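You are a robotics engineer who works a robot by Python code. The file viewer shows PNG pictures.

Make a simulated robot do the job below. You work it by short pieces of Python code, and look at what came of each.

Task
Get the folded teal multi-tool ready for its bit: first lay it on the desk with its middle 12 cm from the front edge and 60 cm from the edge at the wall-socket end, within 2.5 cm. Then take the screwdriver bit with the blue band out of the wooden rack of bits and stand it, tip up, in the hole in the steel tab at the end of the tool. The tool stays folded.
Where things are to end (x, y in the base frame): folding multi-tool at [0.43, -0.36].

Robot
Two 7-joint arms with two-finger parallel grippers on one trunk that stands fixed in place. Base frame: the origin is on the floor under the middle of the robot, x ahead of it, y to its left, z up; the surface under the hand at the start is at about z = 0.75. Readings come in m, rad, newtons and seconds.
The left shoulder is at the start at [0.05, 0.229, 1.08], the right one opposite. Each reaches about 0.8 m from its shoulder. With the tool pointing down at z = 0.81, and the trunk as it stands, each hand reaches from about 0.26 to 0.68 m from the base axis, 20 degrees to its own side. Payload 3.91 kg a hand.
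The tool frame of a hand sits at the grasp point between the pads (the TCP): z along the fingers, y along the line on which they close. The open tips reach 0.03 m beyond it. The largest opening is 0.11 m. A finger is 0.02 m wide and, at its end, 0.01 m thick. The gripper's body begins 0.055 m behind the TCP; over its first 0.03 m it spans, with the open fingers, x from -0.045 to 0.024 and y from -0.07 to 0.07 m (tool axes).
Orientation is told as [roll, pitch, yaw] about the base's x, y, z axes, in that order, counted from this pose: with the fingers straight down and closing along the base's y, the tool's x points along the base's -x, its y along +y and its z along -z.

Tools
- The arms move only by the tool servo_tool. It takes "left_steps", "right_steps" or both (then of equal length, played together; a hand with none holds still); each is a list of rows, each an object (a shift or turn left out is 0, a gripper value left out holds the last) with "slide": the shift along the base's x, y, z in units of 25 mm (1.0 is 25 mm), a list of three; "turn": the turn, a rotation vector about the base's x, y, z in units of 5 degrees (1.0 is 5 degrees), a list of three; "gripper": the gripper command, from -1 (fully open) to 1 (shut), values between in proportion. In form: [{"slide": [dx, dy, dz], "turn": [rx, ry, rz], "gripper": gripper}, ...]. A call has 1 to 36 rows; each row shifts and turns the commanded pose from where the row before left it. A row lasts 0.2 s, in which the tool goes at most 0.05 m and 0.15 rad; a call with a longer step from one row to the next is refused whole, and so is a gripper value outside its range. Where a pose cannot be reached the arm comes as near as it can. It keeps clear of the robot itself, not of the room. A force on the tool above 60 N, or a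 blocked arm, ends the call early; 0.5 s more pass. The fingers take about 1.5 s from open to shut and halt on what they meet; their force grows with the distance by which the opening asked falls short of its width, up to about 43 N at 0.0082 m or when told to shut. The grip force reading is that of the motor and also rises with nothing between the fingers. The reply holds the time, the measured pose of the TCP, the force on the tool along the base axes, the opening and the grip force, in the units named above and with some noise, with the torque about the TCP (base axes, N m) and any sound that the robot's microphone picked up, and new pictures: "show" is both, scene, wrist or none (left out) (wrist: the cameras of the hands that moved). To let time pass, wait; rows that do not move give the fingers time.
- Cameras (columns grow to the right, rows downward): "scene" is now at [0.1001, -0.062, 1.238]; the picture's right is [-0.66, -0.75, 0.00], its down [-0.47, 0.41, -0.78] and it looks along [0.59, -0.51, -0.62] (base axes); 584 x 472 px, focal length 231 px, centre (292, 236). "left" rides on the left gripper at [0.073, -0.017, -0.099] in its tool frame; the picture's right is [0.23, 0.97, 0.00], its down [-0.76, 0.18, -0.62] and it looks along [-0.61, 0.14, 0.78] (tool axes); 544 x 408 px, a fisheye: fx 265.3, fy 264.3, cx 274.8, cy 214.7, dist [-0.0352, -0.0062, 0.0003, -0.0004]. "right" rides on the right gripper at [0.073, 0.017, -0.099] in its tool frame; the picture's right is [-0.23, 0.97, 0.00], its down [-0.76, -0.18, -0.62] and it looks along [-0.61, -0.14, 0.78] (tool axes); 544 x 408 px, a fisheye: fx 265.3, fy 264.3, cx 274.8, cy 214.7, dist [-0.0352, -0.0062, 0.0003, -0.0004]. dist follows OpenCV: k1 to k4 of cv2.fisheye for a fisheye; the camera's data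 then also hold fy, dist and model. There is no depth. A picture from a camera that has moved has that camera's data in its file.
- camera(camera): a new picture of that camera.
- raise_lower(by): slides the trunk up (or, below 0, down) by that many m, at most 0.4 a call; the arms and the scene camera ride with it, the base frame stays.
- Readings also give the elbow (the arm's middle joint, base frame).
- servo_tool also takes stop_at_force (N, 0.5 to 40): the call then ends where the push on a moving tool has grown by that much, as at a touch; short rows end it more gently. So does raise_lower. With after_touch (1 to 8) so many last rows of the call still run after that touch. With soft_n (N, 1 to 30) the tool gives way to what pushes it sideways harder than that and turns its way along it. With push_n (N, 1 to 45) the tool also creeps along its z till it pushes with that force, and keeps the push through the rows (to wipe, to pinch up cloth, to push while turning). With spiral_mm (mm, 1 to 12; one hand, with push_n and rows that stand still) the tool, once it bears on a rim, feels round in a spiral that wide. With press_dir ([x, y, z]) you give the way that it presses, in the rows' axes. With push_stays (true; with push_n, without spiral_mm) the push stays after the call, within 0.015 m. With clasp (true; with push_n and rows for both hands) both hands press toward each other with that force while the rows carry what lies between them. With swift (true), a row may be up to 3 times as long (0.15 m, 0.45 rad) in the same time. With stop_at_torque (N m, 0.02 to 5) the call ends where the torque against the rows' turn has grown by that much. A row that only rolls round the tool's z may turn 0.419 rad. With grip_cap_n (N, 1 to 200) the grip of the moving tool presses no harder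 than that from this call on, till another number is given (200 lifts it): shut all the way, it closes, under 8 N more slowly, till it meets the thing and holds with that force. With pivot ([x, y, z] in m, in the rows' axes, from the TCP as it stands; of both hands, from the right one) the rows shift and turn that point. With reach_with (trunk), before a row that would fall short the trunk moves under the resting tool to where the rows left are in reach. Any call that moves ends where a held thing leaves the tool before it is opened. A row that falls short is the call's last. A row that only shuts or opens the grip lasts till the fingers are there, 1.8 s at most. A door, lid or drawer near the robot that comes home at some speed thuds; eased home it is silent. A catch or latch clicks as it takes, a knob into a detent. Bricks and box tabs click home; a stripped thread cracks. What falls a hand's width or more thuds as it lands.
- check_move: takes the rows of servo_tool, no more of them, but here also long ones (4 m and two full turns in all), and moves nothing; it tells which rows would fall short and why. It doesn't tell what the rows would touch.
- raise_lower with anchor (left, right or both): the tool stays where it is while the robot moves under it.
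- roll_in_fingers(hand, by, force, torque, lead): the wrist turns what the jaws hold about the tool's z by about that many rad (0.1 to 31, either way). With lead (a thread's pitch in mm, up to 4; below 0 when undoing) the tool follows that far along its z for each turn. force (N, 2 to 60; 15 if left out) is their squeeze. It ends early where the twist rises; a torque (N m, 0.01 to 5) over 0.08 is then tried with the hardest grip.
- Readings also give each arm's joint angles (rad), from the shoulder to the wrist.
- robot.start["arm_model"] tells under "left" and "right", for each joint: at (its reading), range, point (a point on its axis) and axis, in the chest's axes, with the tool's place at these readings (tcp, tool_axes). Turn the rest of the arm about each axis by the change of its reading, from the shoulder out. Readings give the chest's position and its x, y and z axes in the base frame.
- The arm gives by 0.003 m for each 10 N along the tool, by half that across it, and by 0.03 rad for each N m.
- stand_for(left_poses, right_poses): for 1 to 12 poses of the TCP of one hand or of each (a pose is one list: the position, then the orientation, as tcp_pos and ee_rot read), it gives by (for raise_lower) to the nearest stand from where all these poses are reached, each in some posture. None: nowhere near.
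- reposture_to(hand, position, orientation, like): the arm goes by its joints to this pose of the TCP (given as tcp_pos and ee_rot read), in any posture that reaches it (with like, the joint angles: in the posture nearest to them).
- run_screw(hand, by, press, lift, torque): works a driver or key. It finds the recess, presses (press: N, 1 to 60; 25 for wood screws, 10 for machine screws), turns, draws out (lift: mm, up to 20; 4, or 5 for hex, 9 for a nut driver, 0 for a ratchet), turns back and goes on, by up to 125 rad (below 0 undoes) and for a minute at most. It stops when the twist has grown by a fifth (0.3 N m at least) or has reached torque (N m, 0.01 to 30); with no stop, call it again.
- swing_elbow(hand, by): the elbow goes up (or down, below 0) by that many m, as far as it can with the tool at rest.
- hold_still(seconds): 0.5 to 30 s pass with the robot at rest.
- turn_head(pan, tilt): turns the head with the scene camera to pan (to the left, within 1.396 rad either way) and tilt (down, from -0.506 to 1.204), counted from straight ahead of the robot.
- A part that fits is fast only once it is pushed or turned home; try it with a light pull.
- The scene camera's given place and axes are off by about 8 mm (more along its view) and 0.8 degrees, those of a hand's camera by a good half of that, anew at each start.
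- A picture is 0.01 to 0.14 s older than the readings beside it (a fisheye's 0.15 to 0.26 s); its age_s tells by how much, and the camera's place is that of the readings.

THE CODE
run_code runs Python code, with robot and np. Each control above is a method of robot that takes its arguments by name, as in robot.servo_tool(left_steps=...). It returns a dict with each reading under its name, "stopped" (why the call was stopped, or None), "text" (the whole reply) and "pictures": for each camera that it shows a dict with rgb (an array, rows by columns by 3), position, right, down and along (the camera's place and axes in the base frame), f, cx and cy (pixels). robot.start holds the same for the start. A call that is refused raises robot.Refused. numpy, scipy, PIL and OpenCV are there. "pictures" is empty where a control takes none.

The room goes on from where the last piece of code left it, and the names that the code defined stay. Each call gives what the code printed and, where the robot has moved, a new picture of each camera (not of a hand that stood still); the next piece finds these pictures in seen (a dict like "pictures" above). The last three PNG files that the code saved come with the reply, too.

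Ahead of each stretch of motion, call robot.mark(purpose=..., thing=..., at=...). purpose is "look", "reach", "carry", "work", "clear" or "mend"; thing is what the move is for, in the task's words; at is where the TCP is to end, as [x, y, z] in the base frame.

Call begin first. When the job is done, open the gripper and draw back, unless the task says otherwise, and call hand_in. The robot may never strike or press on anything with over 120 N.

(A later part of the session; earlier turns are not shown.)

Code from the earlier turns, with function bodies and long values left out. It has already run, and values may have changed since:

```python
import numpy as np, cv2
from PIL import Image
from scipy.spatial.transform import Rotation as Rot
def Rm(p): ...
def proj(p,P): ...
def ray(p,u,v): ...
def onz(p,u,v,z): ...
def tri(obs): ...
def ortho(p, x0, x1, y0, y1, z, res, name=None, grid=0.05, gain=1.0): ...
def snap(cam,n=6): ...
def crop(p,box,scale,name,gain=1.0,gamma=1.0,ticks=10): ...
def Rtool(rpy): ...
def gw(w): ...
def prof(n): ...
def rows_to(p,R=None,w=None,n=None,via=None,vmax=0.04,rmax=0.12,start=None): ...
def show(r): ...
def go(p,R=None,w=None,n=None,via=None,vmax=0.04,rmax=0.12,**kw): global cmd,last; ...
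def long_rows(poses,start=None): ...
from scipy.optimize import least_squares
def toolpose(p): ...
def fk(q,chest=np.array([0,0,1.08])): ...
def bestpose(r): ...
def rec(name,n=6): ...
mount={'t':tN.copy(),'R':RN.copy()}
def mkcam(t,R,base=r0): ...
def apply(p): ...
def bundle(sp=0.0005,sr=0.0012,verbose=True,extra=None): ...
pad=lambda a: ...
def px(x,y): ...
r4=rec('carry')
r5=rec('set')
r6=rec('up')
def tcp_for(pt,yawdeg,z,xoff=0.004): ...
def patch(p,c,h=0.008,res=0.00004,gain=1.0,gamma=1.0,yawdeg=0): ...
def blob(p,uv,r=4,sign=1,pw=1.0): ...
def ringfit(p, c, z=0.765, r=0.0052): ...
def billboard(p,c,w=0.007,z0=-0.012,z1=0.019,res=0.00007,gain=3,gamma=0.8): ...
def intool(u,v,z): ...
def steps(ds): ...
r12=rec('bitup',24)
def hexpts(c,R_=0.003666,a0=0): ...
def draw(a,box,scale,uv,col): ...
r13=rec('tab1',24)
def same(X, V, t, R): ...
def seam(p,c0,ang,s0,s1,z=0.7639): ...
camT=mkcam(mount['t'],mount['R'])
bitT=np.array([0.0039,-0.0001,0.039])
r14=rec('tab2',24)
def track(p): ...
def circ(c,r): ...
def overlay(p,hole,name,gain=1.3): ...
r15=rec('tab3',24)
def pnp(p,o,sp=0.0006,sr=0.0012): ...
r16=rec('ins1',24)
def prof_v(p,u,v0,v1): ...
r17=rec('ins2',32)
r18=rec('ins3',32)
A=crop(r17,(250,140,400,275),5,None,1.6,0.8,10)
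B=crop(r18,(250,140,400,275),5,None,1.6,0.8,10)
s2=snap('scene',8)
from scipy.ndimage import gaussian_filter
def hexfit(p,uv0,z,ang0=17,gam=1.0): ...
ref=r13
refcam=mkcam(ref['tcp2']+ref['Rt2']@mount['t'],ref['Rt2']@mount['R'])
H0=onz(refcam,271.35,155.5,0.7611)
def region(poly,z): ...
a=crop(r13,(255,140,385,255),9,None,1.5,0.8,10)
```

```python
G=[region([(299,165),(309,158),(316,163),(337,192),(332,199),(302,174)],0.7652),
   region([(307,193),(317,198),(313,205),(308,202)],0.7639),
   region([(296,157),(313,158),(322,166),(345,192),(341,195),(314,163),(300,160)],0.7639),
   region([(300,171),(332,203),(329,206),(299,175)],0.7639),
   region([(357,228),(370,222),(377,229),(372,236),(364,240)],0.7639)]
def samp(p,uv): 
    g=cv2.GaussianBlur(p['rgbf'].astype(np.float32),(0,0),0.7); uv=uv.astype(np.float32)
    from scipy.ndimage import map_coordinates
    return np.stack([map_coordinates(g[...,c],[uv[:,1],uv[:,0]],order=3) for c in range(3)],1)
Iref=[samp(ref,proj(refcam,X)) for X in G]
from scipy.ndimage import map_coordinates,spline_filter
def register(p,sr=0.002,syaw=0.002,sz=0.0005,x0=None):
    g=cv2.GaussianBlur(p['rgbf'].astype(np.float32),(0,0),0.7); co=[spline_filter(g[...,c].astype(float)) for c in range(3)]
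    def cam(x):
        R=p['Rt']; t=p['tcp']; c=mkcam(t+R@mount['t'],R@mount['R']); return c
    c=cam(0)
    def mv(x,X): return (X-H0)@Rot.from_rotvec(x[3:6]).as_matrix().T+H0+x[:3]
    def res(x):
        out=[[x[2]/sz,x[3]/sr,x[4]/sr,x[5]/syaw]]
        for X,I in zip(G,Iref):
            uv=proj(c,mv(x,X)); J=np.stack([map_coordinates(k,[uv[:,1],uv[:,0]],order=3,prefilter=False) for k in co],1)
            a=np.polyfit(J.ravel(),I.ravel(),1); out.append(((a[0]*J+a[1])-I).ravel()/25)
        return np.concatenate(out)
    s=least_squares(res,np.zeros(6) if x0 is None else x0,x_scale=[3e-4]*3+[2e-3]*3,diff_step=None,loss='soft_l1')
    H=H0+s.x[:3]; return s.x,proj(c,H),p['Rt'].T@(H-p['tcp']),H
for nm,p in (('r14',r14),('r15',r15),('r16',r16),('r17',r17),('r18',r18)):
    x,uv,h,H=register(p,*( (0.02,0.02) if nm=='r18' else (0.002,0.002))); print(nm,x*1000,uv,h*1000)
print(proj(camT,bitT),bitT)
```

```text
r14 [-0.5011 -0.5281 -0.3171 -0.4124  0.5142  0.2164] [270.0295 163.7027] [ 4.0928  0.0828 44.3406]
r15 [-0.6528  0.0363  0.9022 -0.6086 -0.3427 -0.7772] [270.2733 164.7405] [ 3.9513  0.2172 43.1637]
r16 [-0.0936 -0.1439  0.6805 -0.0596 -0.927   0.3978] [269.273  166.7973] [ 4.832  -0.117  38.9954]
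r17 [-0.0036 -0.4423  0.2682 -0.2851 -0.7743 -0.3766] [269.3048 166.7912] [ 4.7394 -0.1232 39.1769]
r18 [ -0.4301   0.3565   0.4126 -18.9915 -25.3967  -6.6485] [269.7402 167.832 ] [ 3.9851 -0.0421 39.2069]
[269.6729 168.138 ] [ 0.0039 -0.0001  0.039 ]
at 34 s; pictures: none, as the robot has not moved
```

```python
piv=(r18['Rt']@bitT).tolist()
last=robot.servo_tool(right_steps=[{'turn':[0,0,0.16]}]*6+[{}]*3,push_n=3,pivot=piv); show(last); print(last['text'][-300:])
r19=rec('ins4',32); print(r19['tcp'])
x,uv,h,H=register(r19,0.02,0.05,0.001); print(x*1000,uv,h*1000)
overlay(r19,H,'a.png',2.2)
```

```text
{'time': 36.0, 'right_tcp_pos': [0.3983, -0.4046, 0.8007], 'right_ee_rot': [0.002, 0.002, 0.379], 'right_force': [1.2, 0.6, 2.8], 'right_moment': [0.02, 0.01, 0.0], 'right_gripper_width': 0.0055, 'right_grasp_force': 26.2, 'right_joint angles': [-0.848, 2.042, 0.326, 1.843, 1.756, -0.948, 0.106], 'chest position': [-0.0003, 0.0011, 1.0812], 'stopped': None}
]
right_elbow: [0.1718, -0.501, 1.1602]
right joints allow a turn about the tool's z of: [3.316, -3.142]
trunk travel left (down, up): [-0.3, 0.203]
chest position: [-0.0003, 0.0011, 1.0812]
chest axes: [[1.0, 0.0, 0.0002], [0.0, 1.0, -0.0002], [-0.0002, 0.0002, 1.0]]
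head pan, tilt: [-0.719, 0.675]
[ 0.3986 -0.4046  0.8007]
[ -5.1065  -2.0228   5.36    48.258  107.1242 -13.4327] [268.2779 165.4409] [ 8.2247  0.2057 34.249 ]
at 36 s; pictures: scene, right, a.png
```

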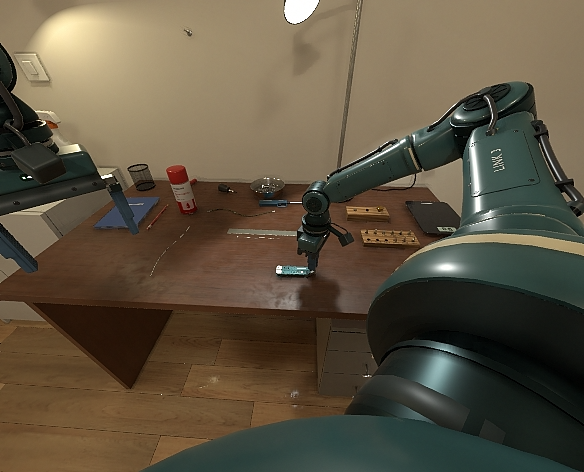

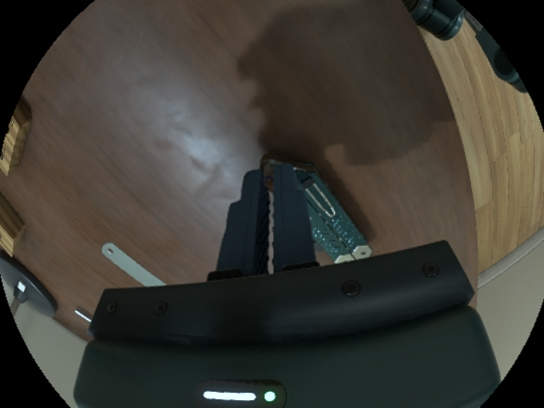

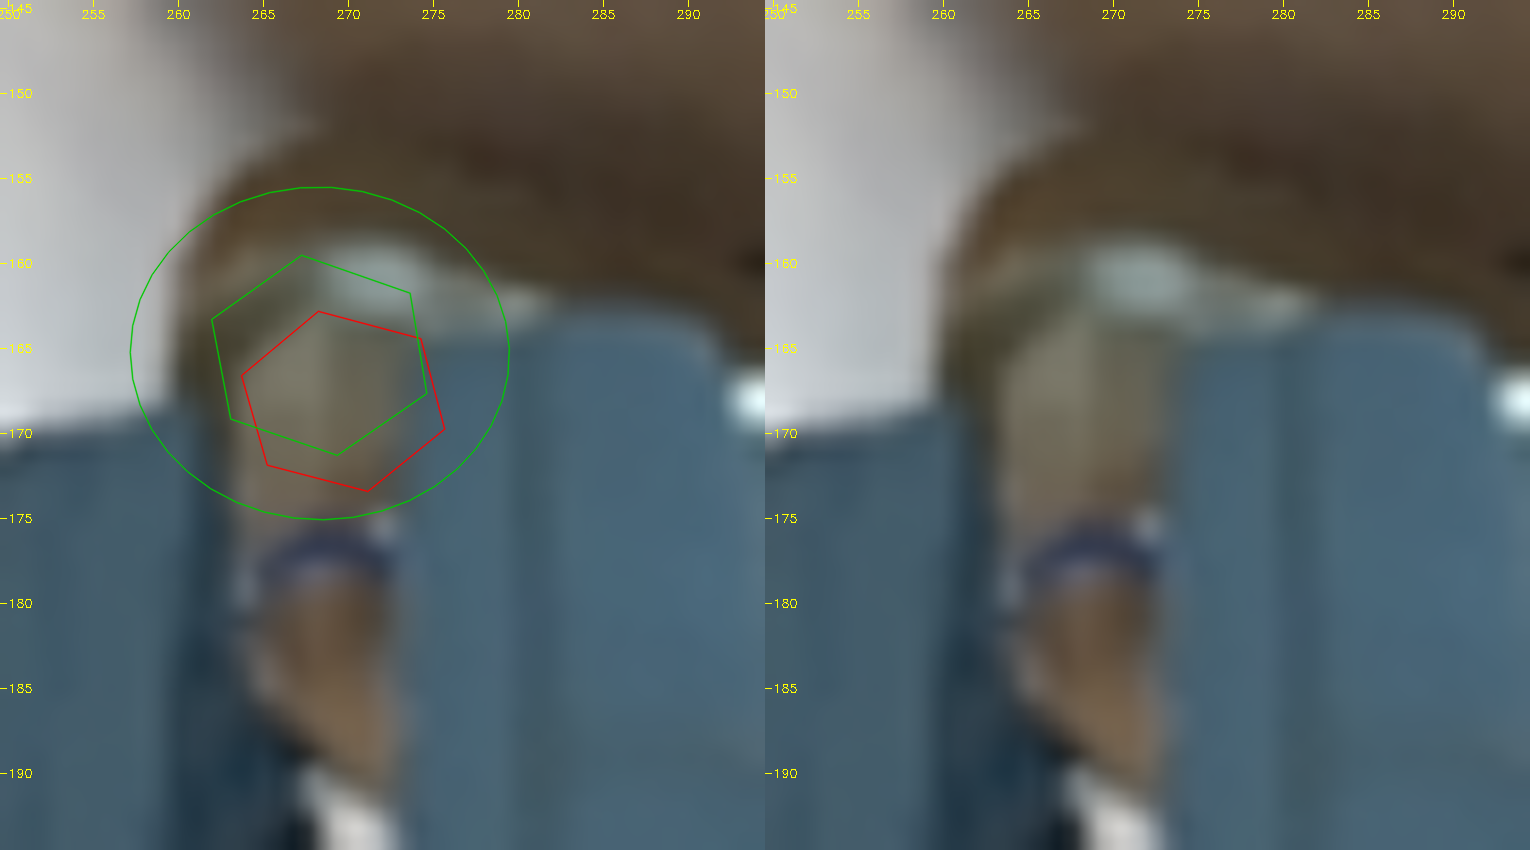

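```python
handmask=np.zeros((408,544),np.uint8)
cv2.fillPoly(handmask,[np.array([(240,166),(290,160),(296,170),(300,188),(305,190),(317,260),(446,237),(544,237),(544,408),(200,408)],np.int32)],1)
def register(p,sr=0.002,syaw=0.002,sz=0.0005,x0=None):
    g=cv2.GaussianBlur(p['rgbf'].astype(np.float32),(0,0),0.7); co=[spline_filter(g[...,c].astype(float)) for c in range(3)]
    c=mkcam(p['tcp']+p['Rt']@mount['t'],p['Rt']@mount['R'])
    def mv(x,X): return (X-H0)@Rot.from_rotvec(x[3:6]).as_matrix().T+H0+x[:3]
    x=np.zeros(6) if x0 is None else np.array(x0,float)
    hm=cv2.dilate(handmask,np.ones((3,3),np.uint8))
    for it in range(2):
        ok=[]
        for X in G:
            uv=np.round(proj(c,mv(x,X))).astype(int); ok.append(hm[uv[:,1],uv[:,0]]==0)
        def res(x):
            out=[[x[2]/sz,x[3]/sr,x[4]/sr,x[5]/syaw]]
            for X,I,k_ in zip(G,Iref,ok):
                if k_.sum()<15: continue
                uv=proj(c,mv(x,X[k_])); J=np.stack([map_coordinates(k,[uv[:,1],uv[:,0]],order=3,prefilter=False) for k in co],1)
                a=np.polyfit(J.ravel(),I[k_].ravel(),1); out.append(((a[0]*J+a[1])-I[k_]).ravel()/25)
            return np.concatenate(out)
        s=least_squares(res,x,x_scale=[3e-4]*3+[2e-3]*3); x=s.x
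    H=H0+x[:3]; return x,proj(c,H),p['Rt'].T@(H-p['tcp']),H,s.cost
for nm,p in (('r15',r15),('r17',r17),('r18',r18),('r19',r19)):
    for sr in (0.001,0.01):
        x,uv,h,H,cost=register(p,sr,0.03,0.0004); print(nm,sr,np.round(x*1000,2),uv,h*1000,round(cost,1))
A=crop(r17,(255,150,285,180),16,None,4,1.0,5); B=crop(r18,(255,150,285,180),16,None,4,1.0,5); C=crop(r19,(255,150,285,180),16,None,4,1.0,5)
D=crop(r12,(255,150,285,180),16,None,1.6,1.0,5); E=crop(r14,(255,150,285,180),16,None,3,1.0,5); F=crop(r15,(255,150,285,180),16,None,3,1.0,5)
Image.fromarray(np.vstack([np.hstack([D,E,F]),np.hstack([A,B,C])])).save('a.png')
```

```text
r15 0.001 [-0.6   0.08  0.77  0.12 -0.3  -1.24] [270.3506 164.7289] [ 3.8818  0.2465 43.2972] 144.6
r15 0.01 [-0.39  0.11  0.51 -4.1  -8.74 -0.66] [270.3844 164.8369] [ 3.6741  0.2142 43.5592] 143.5
r17 0.001 [-0.27 -0.61  0.57  0.12 -0.26 -0.17] [269.0309 166.6076] [ 5.0489 -0.2084 38.8752] 162.6
r17 0.01 [-0.1  -0.59  0.34 -2.87 -7.04  0.34] [269.0609 166.6863] [ 4.876  -0.2363 39.107 ] 161.8
r18 0.001 [-1.04  0.21  0.82  0.04 -0.32 -7.64] [269.5369 167.2389] [ 4.6085 -0.0084 38.7998] 126.2
r18 0.01 [ -0.81   0.23   0.58  -6.35 -11.42  -7.  ] [269.5556 167.3908] [ 4.3831 -0.0553 39.042 ] 124.4
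r19 0.001 [-1.24 -0.72  0.35 -0.08  0.05 -7.75] [269.7028 167.5554] [ 4.1443 -0.0272 39.2596] 148.9
r19 0.01 [-1.26 -0.73  0.41 -0.92  0.07 -7.81] [269.692  167.5756] [ 4.1661 -0.0275 39.194 ] 148.9
at 36 s; pictures: a.png
```

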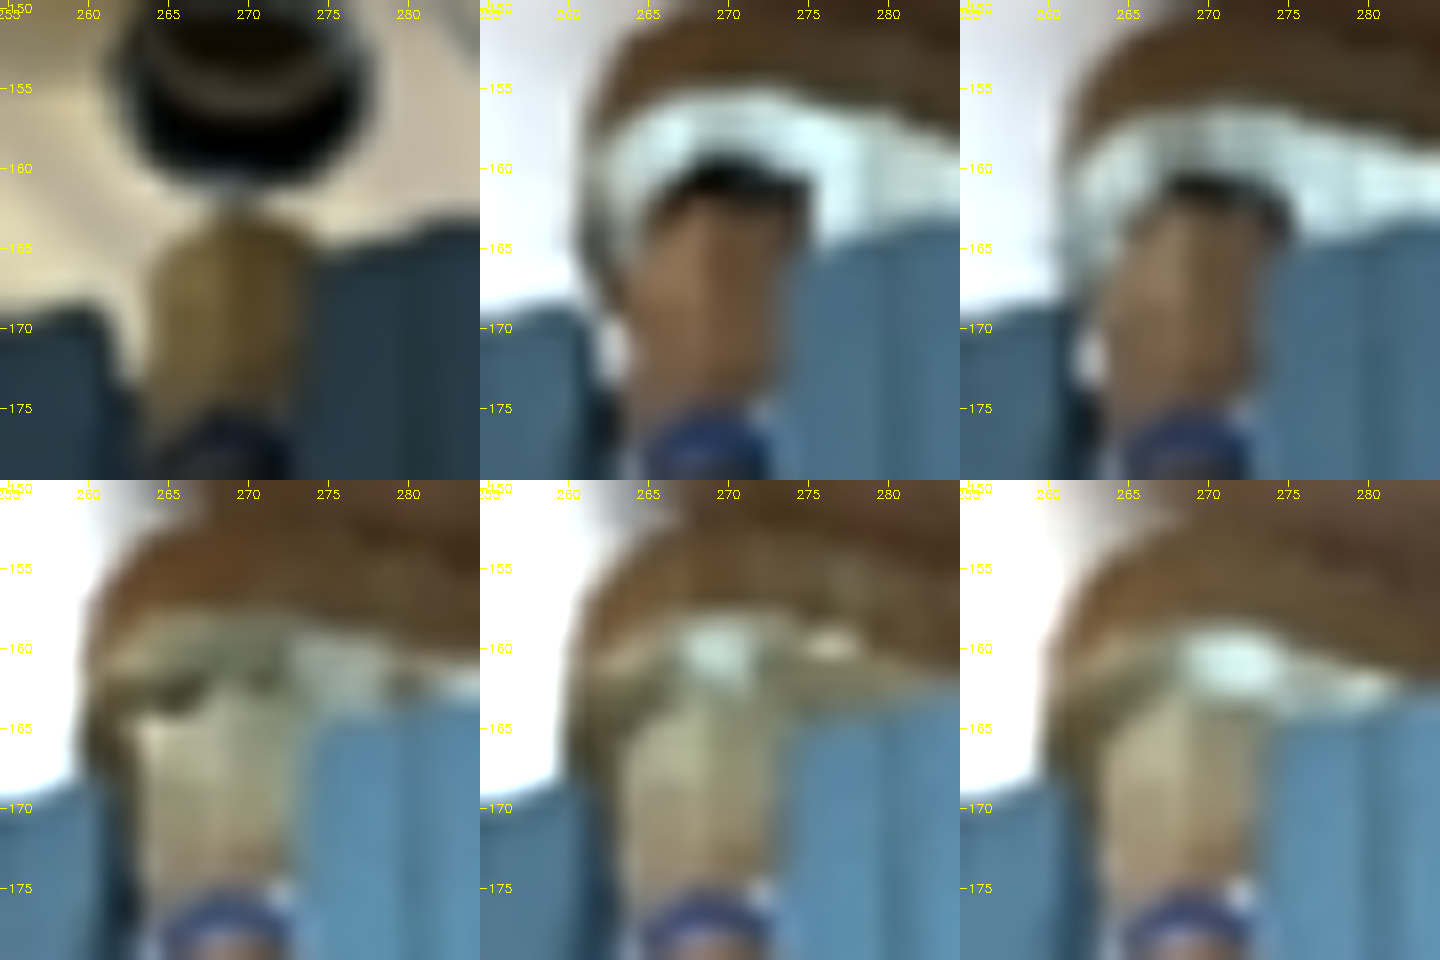

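```python
piv=(r19['Rt']@bitT).tolist()
last=robot.servo_tool(right_steps=[{'turn':[0,0,-0.14]}]*8+[{}]*3,push_n=6,pivot=piv); show(last); print(last['text'][-200:])
r20=rec('ins5',32); print(r20['tcp'])
x,uv,h,H,cost=register(r20,0.003,0.03,0.0005,x0=[-0.0012,-0.0007,0.0004,0,0,-0.008]); print(x*1000,uv,h*1000,cost)
overlay(r20,H,'a.png',2.2)
```

```text
{'time': 38.5, 'right_tcp_pos': [0.3983, -0.4047, 0.8007], 'right_ee_rot': [-0.004, -0.001, 0.288], 'right_force': [-1.0, -1.0, 4.6], 'right_moment': [-0.04, 0.05, 0.01], 'right_gripper_width': 0.0055, 'right_grasp_force': 25.8, 'right_joint angles': [-0.845, 2.047, 0.319, 1.845, 1.754, -0.941, 0.204], 'chest position': [-0.0004, 0.0011, 1.0812], 'stopped': None}
142]
trunk travel left (down, up): [-0.3, 0.203]
chest position: [-0.0004, 0.0011, 1.0812]
chest axes: [[1.0, 0.0, 0.0003], [0.0, 1.0, -0.0003], [-0.0003, 0.0003, 1.0]]
head pan, tilt: [-0.719, 0.675]
[ 0.3987 -0.4047  0.8006]
[-1.5482 -0.9783  1.113  -1.5491 -1.8805 -6.3423] [269.0134 167.5682] [ 4.6868 -0.2972 38.3639] 161.29959819799893
at 38 s; pictures: scene, right, a.png
```

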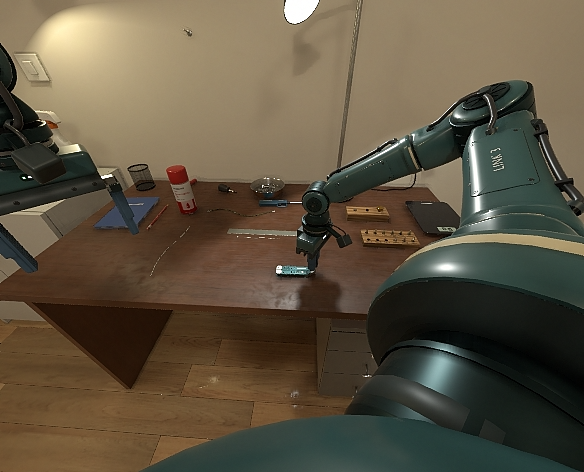

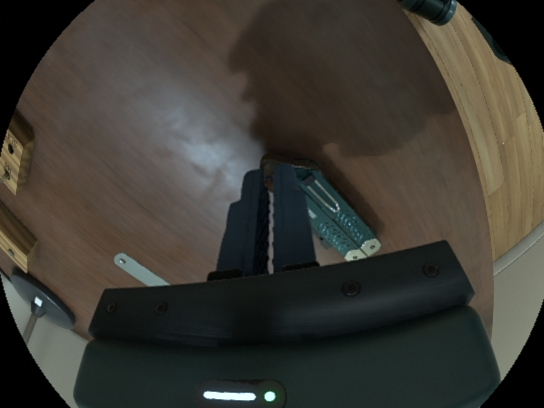

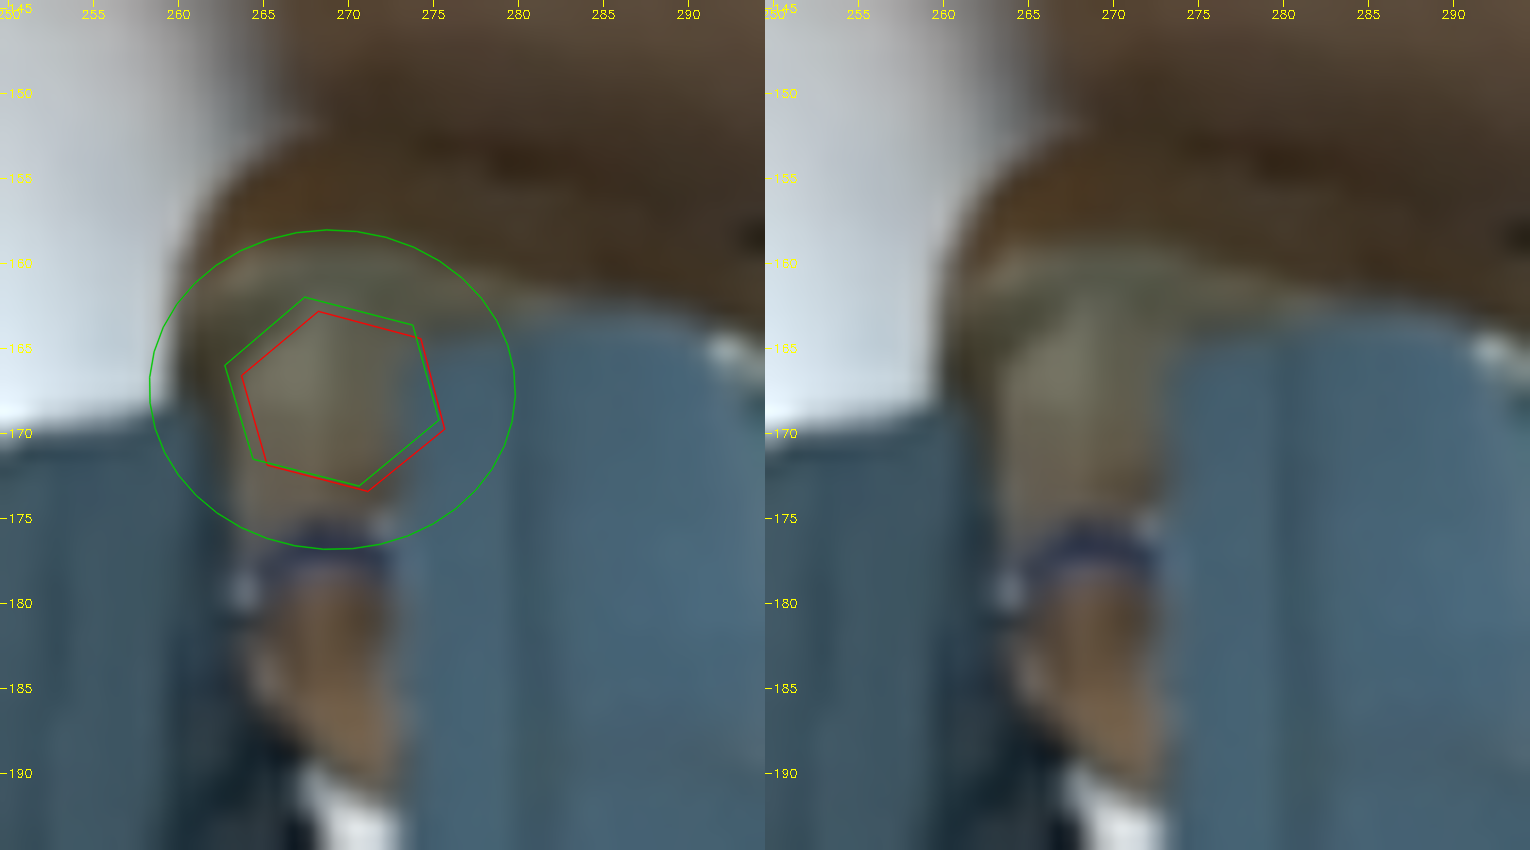

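```python
last=robot.servo_tool(right_steps=[{}]*3,push_n=8,spiral_mm=2); show(last); print(last['text'][-600:])
r21=rec('ins6',32); print(r21['tcp'])
x,uv,h,H,cost=register(r21,0.005,0.03,0.0007,x0=[-0.0012,-0.0007,0.0004,0,0,-0.008]); print(x*1000,uv,h*1000,cost)
overlay(r21,H,'a.png',2.2)
```

```text
{'time': 55.0, 'right_tcp_pos': [0.4002, -0.4052, 0.7997], 'right_ee_rot': [0.002, -0.01, 0.274], 'right_force': [2.2, 1.4, 7.2], 'right_moment': [0.09, 0.02, -0.01], 'right_gripper_width': 0.0055, 'right_grasp_force': 25.3, 'right_joint angles': [-0.846, 2.04, 0.319, 1.843, 1.752, -0.935, 0.211], 'chest position': [-0.0004, 0.0013, 1.0812], 'stopped': None}
0.274]
right_force: [2.2, 1.4, 7.2]
right_mean force: [-0.13, -0.44, 7.9]
right_moment: [0.09, 0.02, -0.01]
right_gripper_width: 0.0055
right_grasp_force: 25.3
right_joint angles: [-0.846, 2.04, 0.319, 1.843, 1.752, -0.935, 0.211]
right_elbow: [0.1745, -0.5022, 1.1601]
right joints allow a turn about the tool's z of: [3.142, -3.142]
the right tool went since the first touch: [0.0009, -0.0012, -0.0007]
trunk travel left (down, up): [-0.3, 0.203]
chest position: [-0.0004, 0.0013, 1.0812]
chest axes: [[1.0, 0.0, 0.0003], [0.0, 1.0, -0.0005], [-0.0003, 0.0005, 1.0]]
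head pan, tilt: [-0.719, 0.675]
[ 0.3999 -0.4054  0.7996]
[ -0.4874  -1.6852   0.7363   1.1835  -0.0984 -44.0624] [268.4954 167.6202] [ 5.0743 -0.5011 37.6753] 137.68833061805321
at 55 s; pictures: scene, a.png
```

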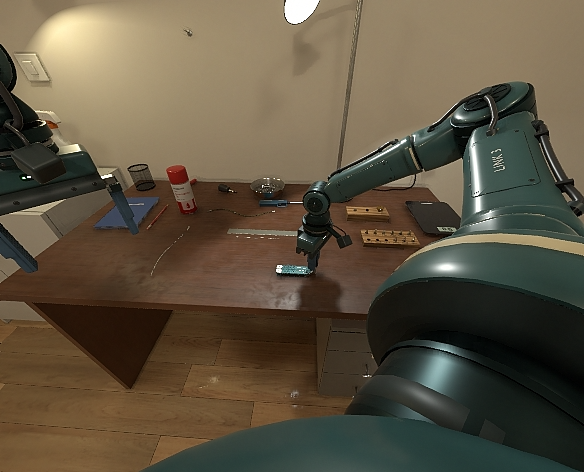

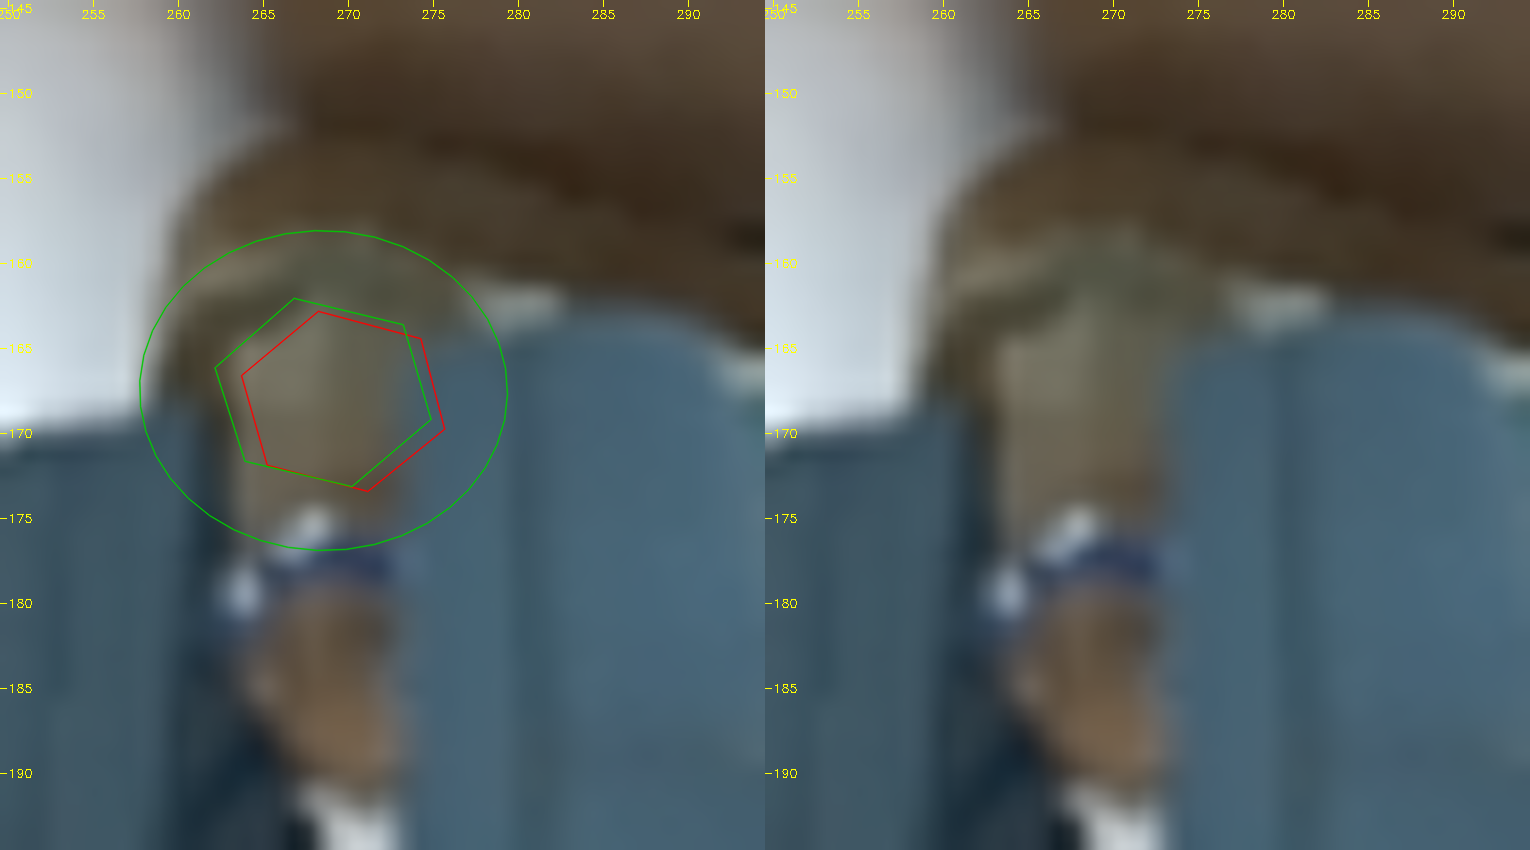

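```python
bitT=np.array([0.0042,-0.0001,0.0382])
az=np.radians(224.7); dvec=np.array([np.cos(az),np.sin(az),0]); axis=np.array([-dvec[1],dvec[0],0])
al=np.radians(15)
piv=(r21['Rt']@bitT).tolist()
s_=np.diff(prof(6))
rows=[{'slide':[0,0,0.002/0.025],'gripper':1.0},{'slide':[0,0,0.003/0.025]}]+[{'slide':((-dvec*0.0012+[0,0,0.001])*k/0.025).tolist(),'turn':(axis*al*k/np.radians(5)).tolist()} for k in s_]+[{},{}]
print(robot.check_move(right_steps=rows)['text'])
robot.mark(purpose='mend',thing='screwdriver bit with the blue band',at=[0.3935,-0.4115,0.804])
last=robot.servo_tool(right_steps=rows,pivot=piv,grip_cap_n=200); show(last)
r22=rec('tilt1',32); print(r22['tcp'],'bit end',r22['tcp']+r22['Rt']@bitT)
xk=np.array([-0.0005,-0.0017,0.0005,0,0,-0.044])
x,uv,h,H,cost=register(r22,0.002,0.1,0.0005,x0=xk); print(x*1000,uv,h*1000,H,cost)
def overlay(p,hole,name,gain=1.3,ang=17):
    box=np.array([250,145,295,195]); a=crop(p,tuple(box),17,None,gain,0.8,5); b=a.copy()
    draw(a,box,17,proj(camT,hexpts(bitT)),(255,0,0)); draw(a,box,17,proj(p,hexpts(hole,0.00383,ang)),(0,200,0)); draw(a,box,17,proj(p,circ(hole,0.0063)),(0,200,0))
    Image.fromarray(np.hstack([a,b])).save(name)
overlay(r22,H,'a.png',1.6,17+np.degrees(x[5]))
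```

```text
every row is in reach
{'time': 57.1, 'right_tcp_pos': [0.3924, -0.4142, 0.8031], 'right_ee_rot': [0.128, -0.23, 0.266], 'right_force': [-0.4, -0.6, -0.3], 'right_moment': [-0.01, 0.01, -0.02], 'right_gripper_width': 0.0052, 'right_grasp_force': 43.1, 'right_joint angles': [-0.648, 1.724, 0.244, 1.894, 1.686, -0.906, 0.045], 'chest position': [-0.0002, 0.0009, 1.0812], 'stopped': None}
[ 0.392  -0.4139  0.8026] bit end [ 0.395  -0.4081  0.7647]
[ -0.6389  -2.0318   0.911    0.238   -0.2375 -23.155 ] [269.8618 165.7655] [ 4.4261  0.1103 40.9761] [ 0.3953 -0.4075  0.762 ] 282.52305648189645
at 57 s; pictures: scene, right, a.png
```

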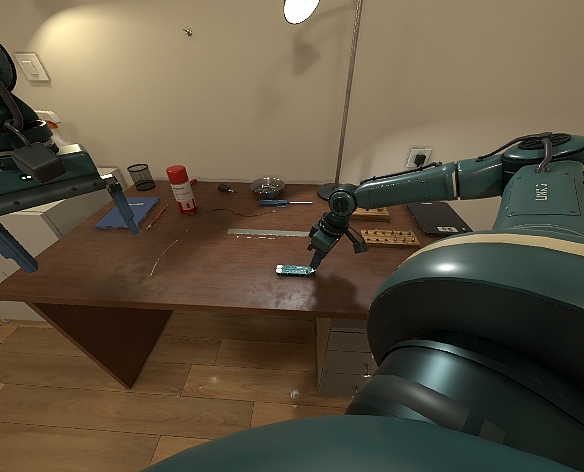

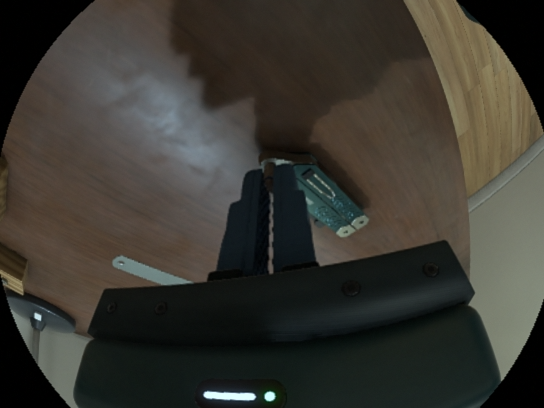

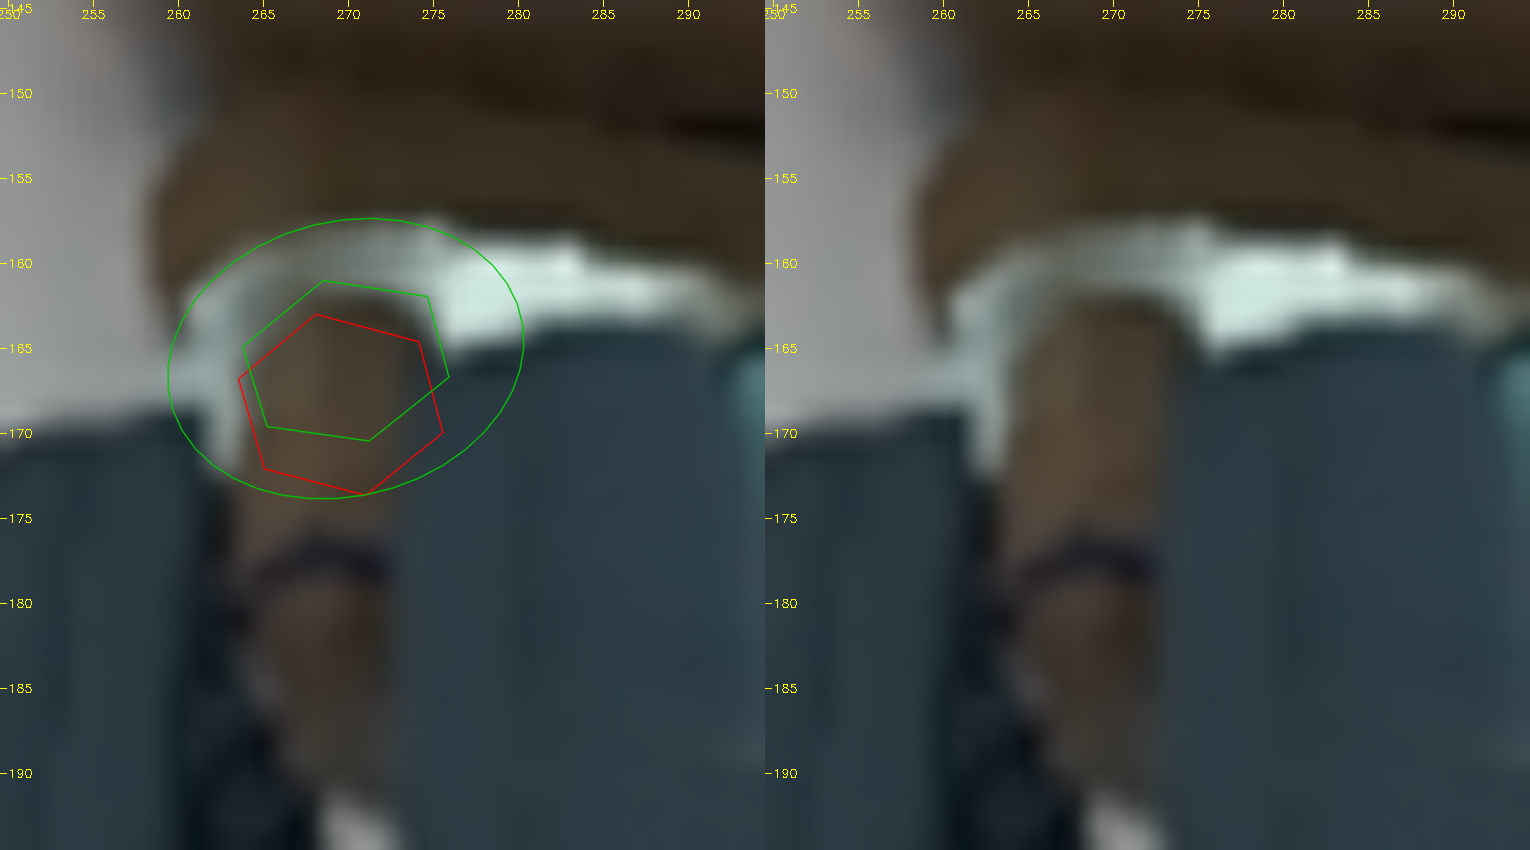

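```python
def heading(p,guess,Hpix):
    a=onz(p,*blob(p,guess[0],3.2,-1),0.7639); b=onz(p,*blob(p,guess[1],3.2,-1),0.7639); h=onz(p,*Hpix,0.7611); m=(a+b)/2
    return m,h,np.degrees(np.arctan2(m[1]-h[1],m[0]-h[0])),np.linalg.norm((m-h)[:2])
print(heading(r13,[(367.6,231.3),(351.5,241.7)],(271.35,155.5)))
print(heading(r15,[(371.2,242.6),(354.1,253.1)],(270.3,164.75)))
crop(r22,(325,205,380,245),14,'a.png',1.2,0.9,5)
print(heading(r22,[(360.5,221),(345,231)],(269.9,165.7)))
def twist(Rt):
    # heading of the bit's corners once it is stood upright again
    z=Rt[:,2]; k=np.cross(z,[0,0,-1.]); Ru=Rot.from_rotvec(k/max(np.linalg.norm(k),1e-9)*np.arccos(-z[2])).as_matrix()@Rt
    return np.degrees(np.arctan2(-Ru[1,0],-Ru[0,0])),np.degrees(np.arccos(-z[2])),np.degrees(np.arctan2(-z[1],-z[0]))%360
print(twist(r22['Rt']))
```

```text
(array([ 0.4605, -0.3294,  0.7639]), array([ 0.3959, -0.4054,  0.7611]), np.float64(49.62593210885278), np.float64(0.09975294609694248))
(array([ 0.4606, -0.329 ,  0.7639]), array([ 0.3957, -0.4054,  0.7611]), np.float64(49.65170948399138), np.float64(0.1002329345059462))
(array([ 0.4627, -0.332 ,  0.7639]), array([ 0.396 , -0.4073,  0.7611]), np.float64(48.40881501268185), np.float64(0.10056606929058703))
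(np.float64(16.130376697601683), np.float64(15.022383227291717), np.float64(224.89051097029105))
at 57 s; pictures: a.png
```

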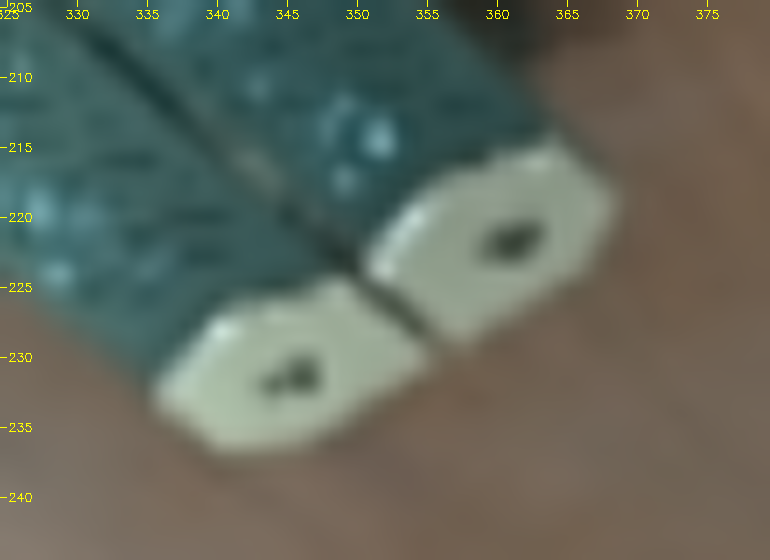

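```python
robot.mark(purpose='work',thing='screwdriver bit with the blue band',at=[0.3985,-0.407,0.7945])
ds=[-dvec*0.00105+[0,0,-0.0006]]*2+[[0,0,-0.0004]]*12
last=robot.servo_tool(right_steps=steps(ds)+[{},{}],stop_at_force=2.0); show(last)
r23=rec('tilt2',32); B=r23['tcp']+r23['Rt']@bitT; print('bit end',B)
x,uv,h,H,cost=register(r23,0.002,0.1,0.0005,x0=x); print(x*1000,uv,h*1000,H,cost)
print('bit-hole along, across, up',np.array([dvec@(B-H),axis@(B-H),(B-H)[2]])*1000)
overlay(r23,H,'a.png',1.6,17+np.degrees(x[5]))
```

```text
{'time': 59.0, 'right_tcp_pos': [0.3935, -0.4126, 0.8012], 'right_ee_rot': [0.126, -0.228, 0.264], 'right_force': [0.5, 1.1, 0.3], 'right_moment': [-0.04, 0.0, 0.02], 'right_gripper_width': 0.0052, 'right_grasp_force': 43.3, 'right_joint angles': [-0.667, 1.74, 0.248, 1.89, 1.695, -0.887, 0.049], 'chest position': [-0.0002, 0.0009, 1.0812], 'stopped': "stopped in row 7 (right hand): the force on the tool changed by as much as was asked; the commanded pose now lies on the row's line, as far along as the tool got"}
bit end [ 0.3962 -0.4069  0.7628]
[ -0.2978  -1.8779   0.9512   0.4356  -0.0146 -24.7957] [268.7139 166.8379] [ 5.0027 -0.4083 38.7544] [ 0.3956 -0.4073  0.7621] 302.0156814380842
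bit-hole along, across, up [-0.6803  0.1157  0.7554]
at 59 s; pictures: scene, a.png
```

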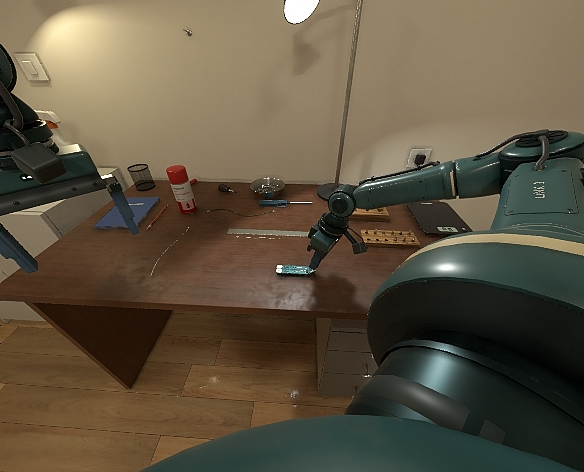

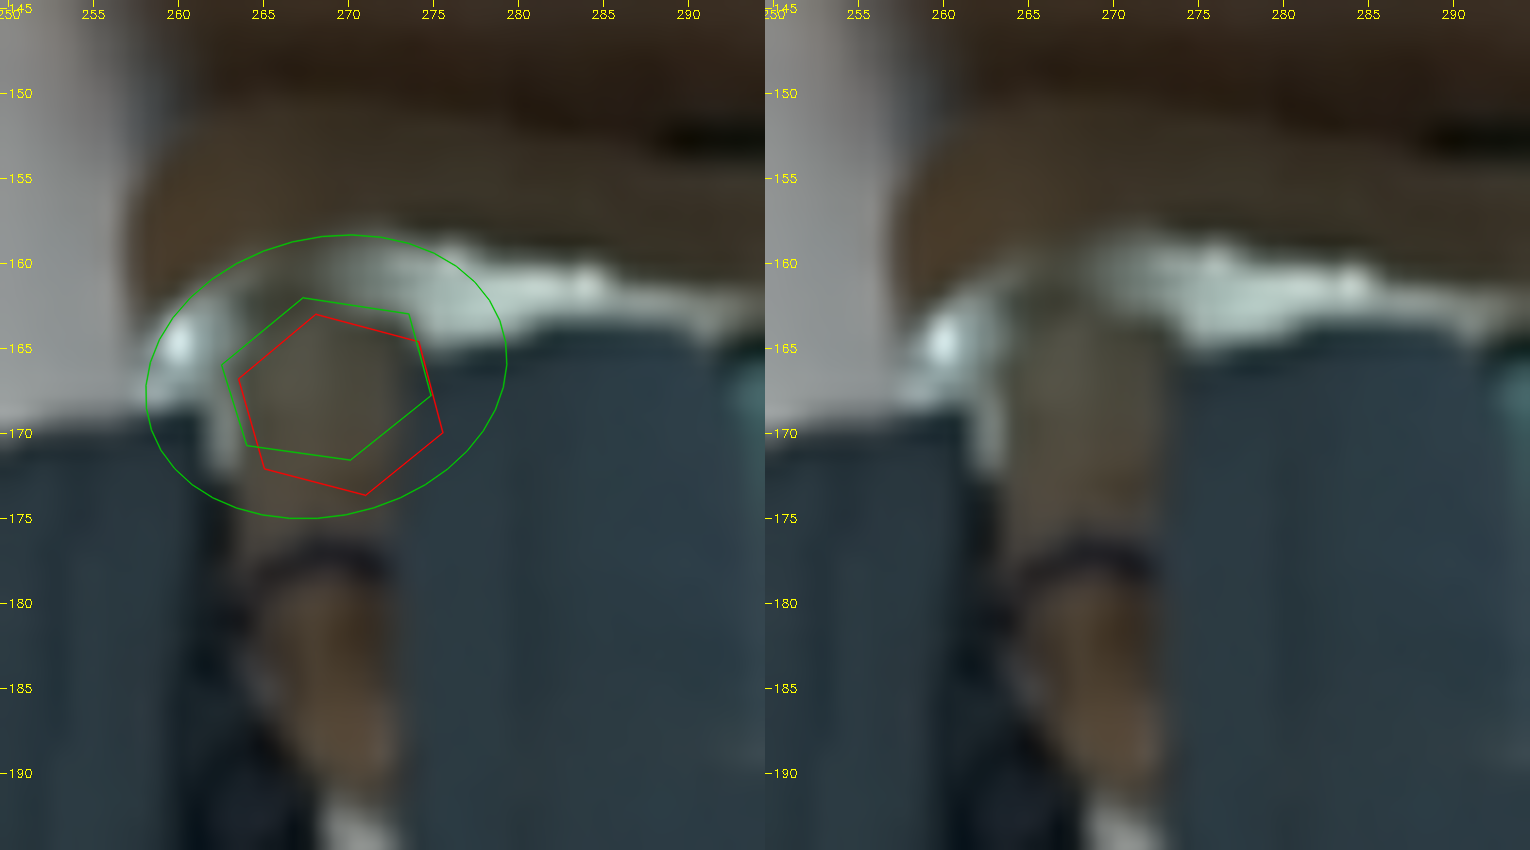

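```python
last=robot.servo_tool(right_steps=steps([dvec*0.0005]*6)+[{},{}],push_n=2,press_dir=[0,0,-1]); show(last)
def look(name,gain=1.6):
    global x,H,B
    p=rec(name,32); B=p['tcp']+p['Rt']@bitT; print('bit end',B,twist(p['Rt']))
    x,uv,h,H,cost=register(p,0.002,0.1,0.0005,x0=x); print(x*1000,uv,h*1000,H,cost)
    print('bit-hole along, across, up',np.array([dvec@(B-H),axis@(B-H),(B-H)[2]])*1000)
    overlay(p,H,'a.png',gain,17+np.degrees(x[5])); return p
x=x+np.r_[dvec*0.001,0,0,0]
r24=look('tilt3')
```

```text
{'time': 60.7, 'right_tcp_pos': [0.3906, -0.4145, 0.8001], 'right_ee_rot': [0.129, -0.231, 0.266], 'right_force': [1.4, -0.2, 2.9], 'right_moment': [0.02, -0.02, -0.05], 'right_gripper_width': 0.0052, 'right_grasp_force': 43.1, 'right_joint angles': [-0.649, 1.721, 0.241, 1.892, 1.682, -0.901, 0.044], 'chest position': [-0.0003, 0.0011, 1.0812], 'stopped': None}
bit end [ 0.3942 -0.4089  0.7624] (np.float64(16.08838067665322), np.float64(15.10245957154301), np.float64(224.64370234824946))
[ -1.9526  -2.5962   1.026   -1.0897   0.4698 -33.5975] [270.8602 167.7026] [ 4.2294  0.7009 38.6055] [ 0.394  -0.408   0.7621] 287.98218274058087
bit-hole along, across, up [0.4511 0.7171 0.2984]
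at 61 s; pictures: scene, a.png
```

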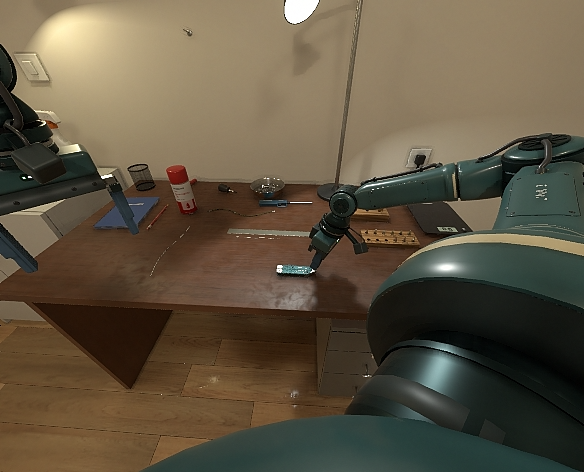

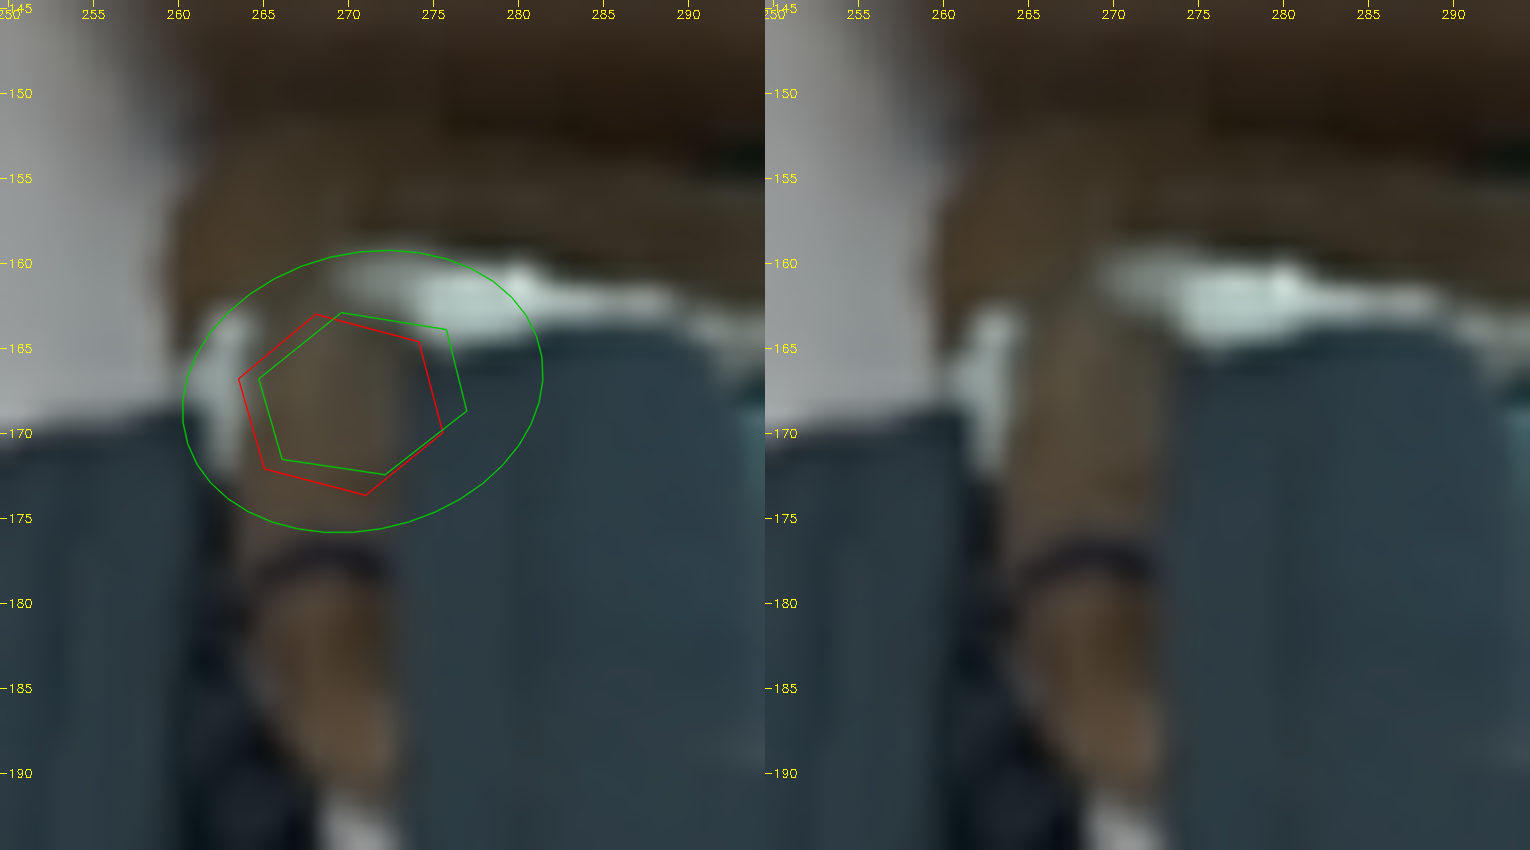

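```python
piv=(r24['Rt']@bitT+dvec*0.003).tolist()
n=10
rows=[{'slide':(dvec*0.00018/0.025).tolist(),'turn':(-axis*al/n/np.radians(5)).tolist()}]*n+[{}]*3
last=robot.servo_tool(right_steps=rows,push_n=2.5,press_dir=[0,0,-1],pivot=piv); show(last)
x=x+np.r_[dvec*0.0015,0,0,0]
r25=look('tilt4',2.2)
```

```text
{'time': 63.5, 'right_tcp_pos': [0.3949, -0.4085, 0.7998], 'right_ee_rot': [0.003, 0.001, 0.28], 'right_force': [0.9, -0.5, 3.7], 'right_moment': [-0.02, 0.01, 0.04], 'right_gripper_width': 0.0052, 'right_grasp_force': 43.1, 'right_joint angles': [-0.834, 2.032, 0.307, 1.841, 1.759, -0.946, 0.19], 'chest position': [-0.0003, 0.001, 1.0812], 'stopped': None}
bit end [ 0.3915 -0.41    0.7616] (np.float64(16.02732752959465), np.float64(0.1939844966973572), np.float64(299.7601082310192))
[ -2.2859  -2.3849   0.7579  -1.5685  -0.5847 -33.3215] [273.0939 171.8829] [ 1.5516  1.4221 37.9127] [ 0.3936 -0.4078  0.7619] 110.64877853522478
bit-hole along, across, up [ 3.0537  0.0638 -0.2902]
at 64 s; pictures: scene, right, a.png
```

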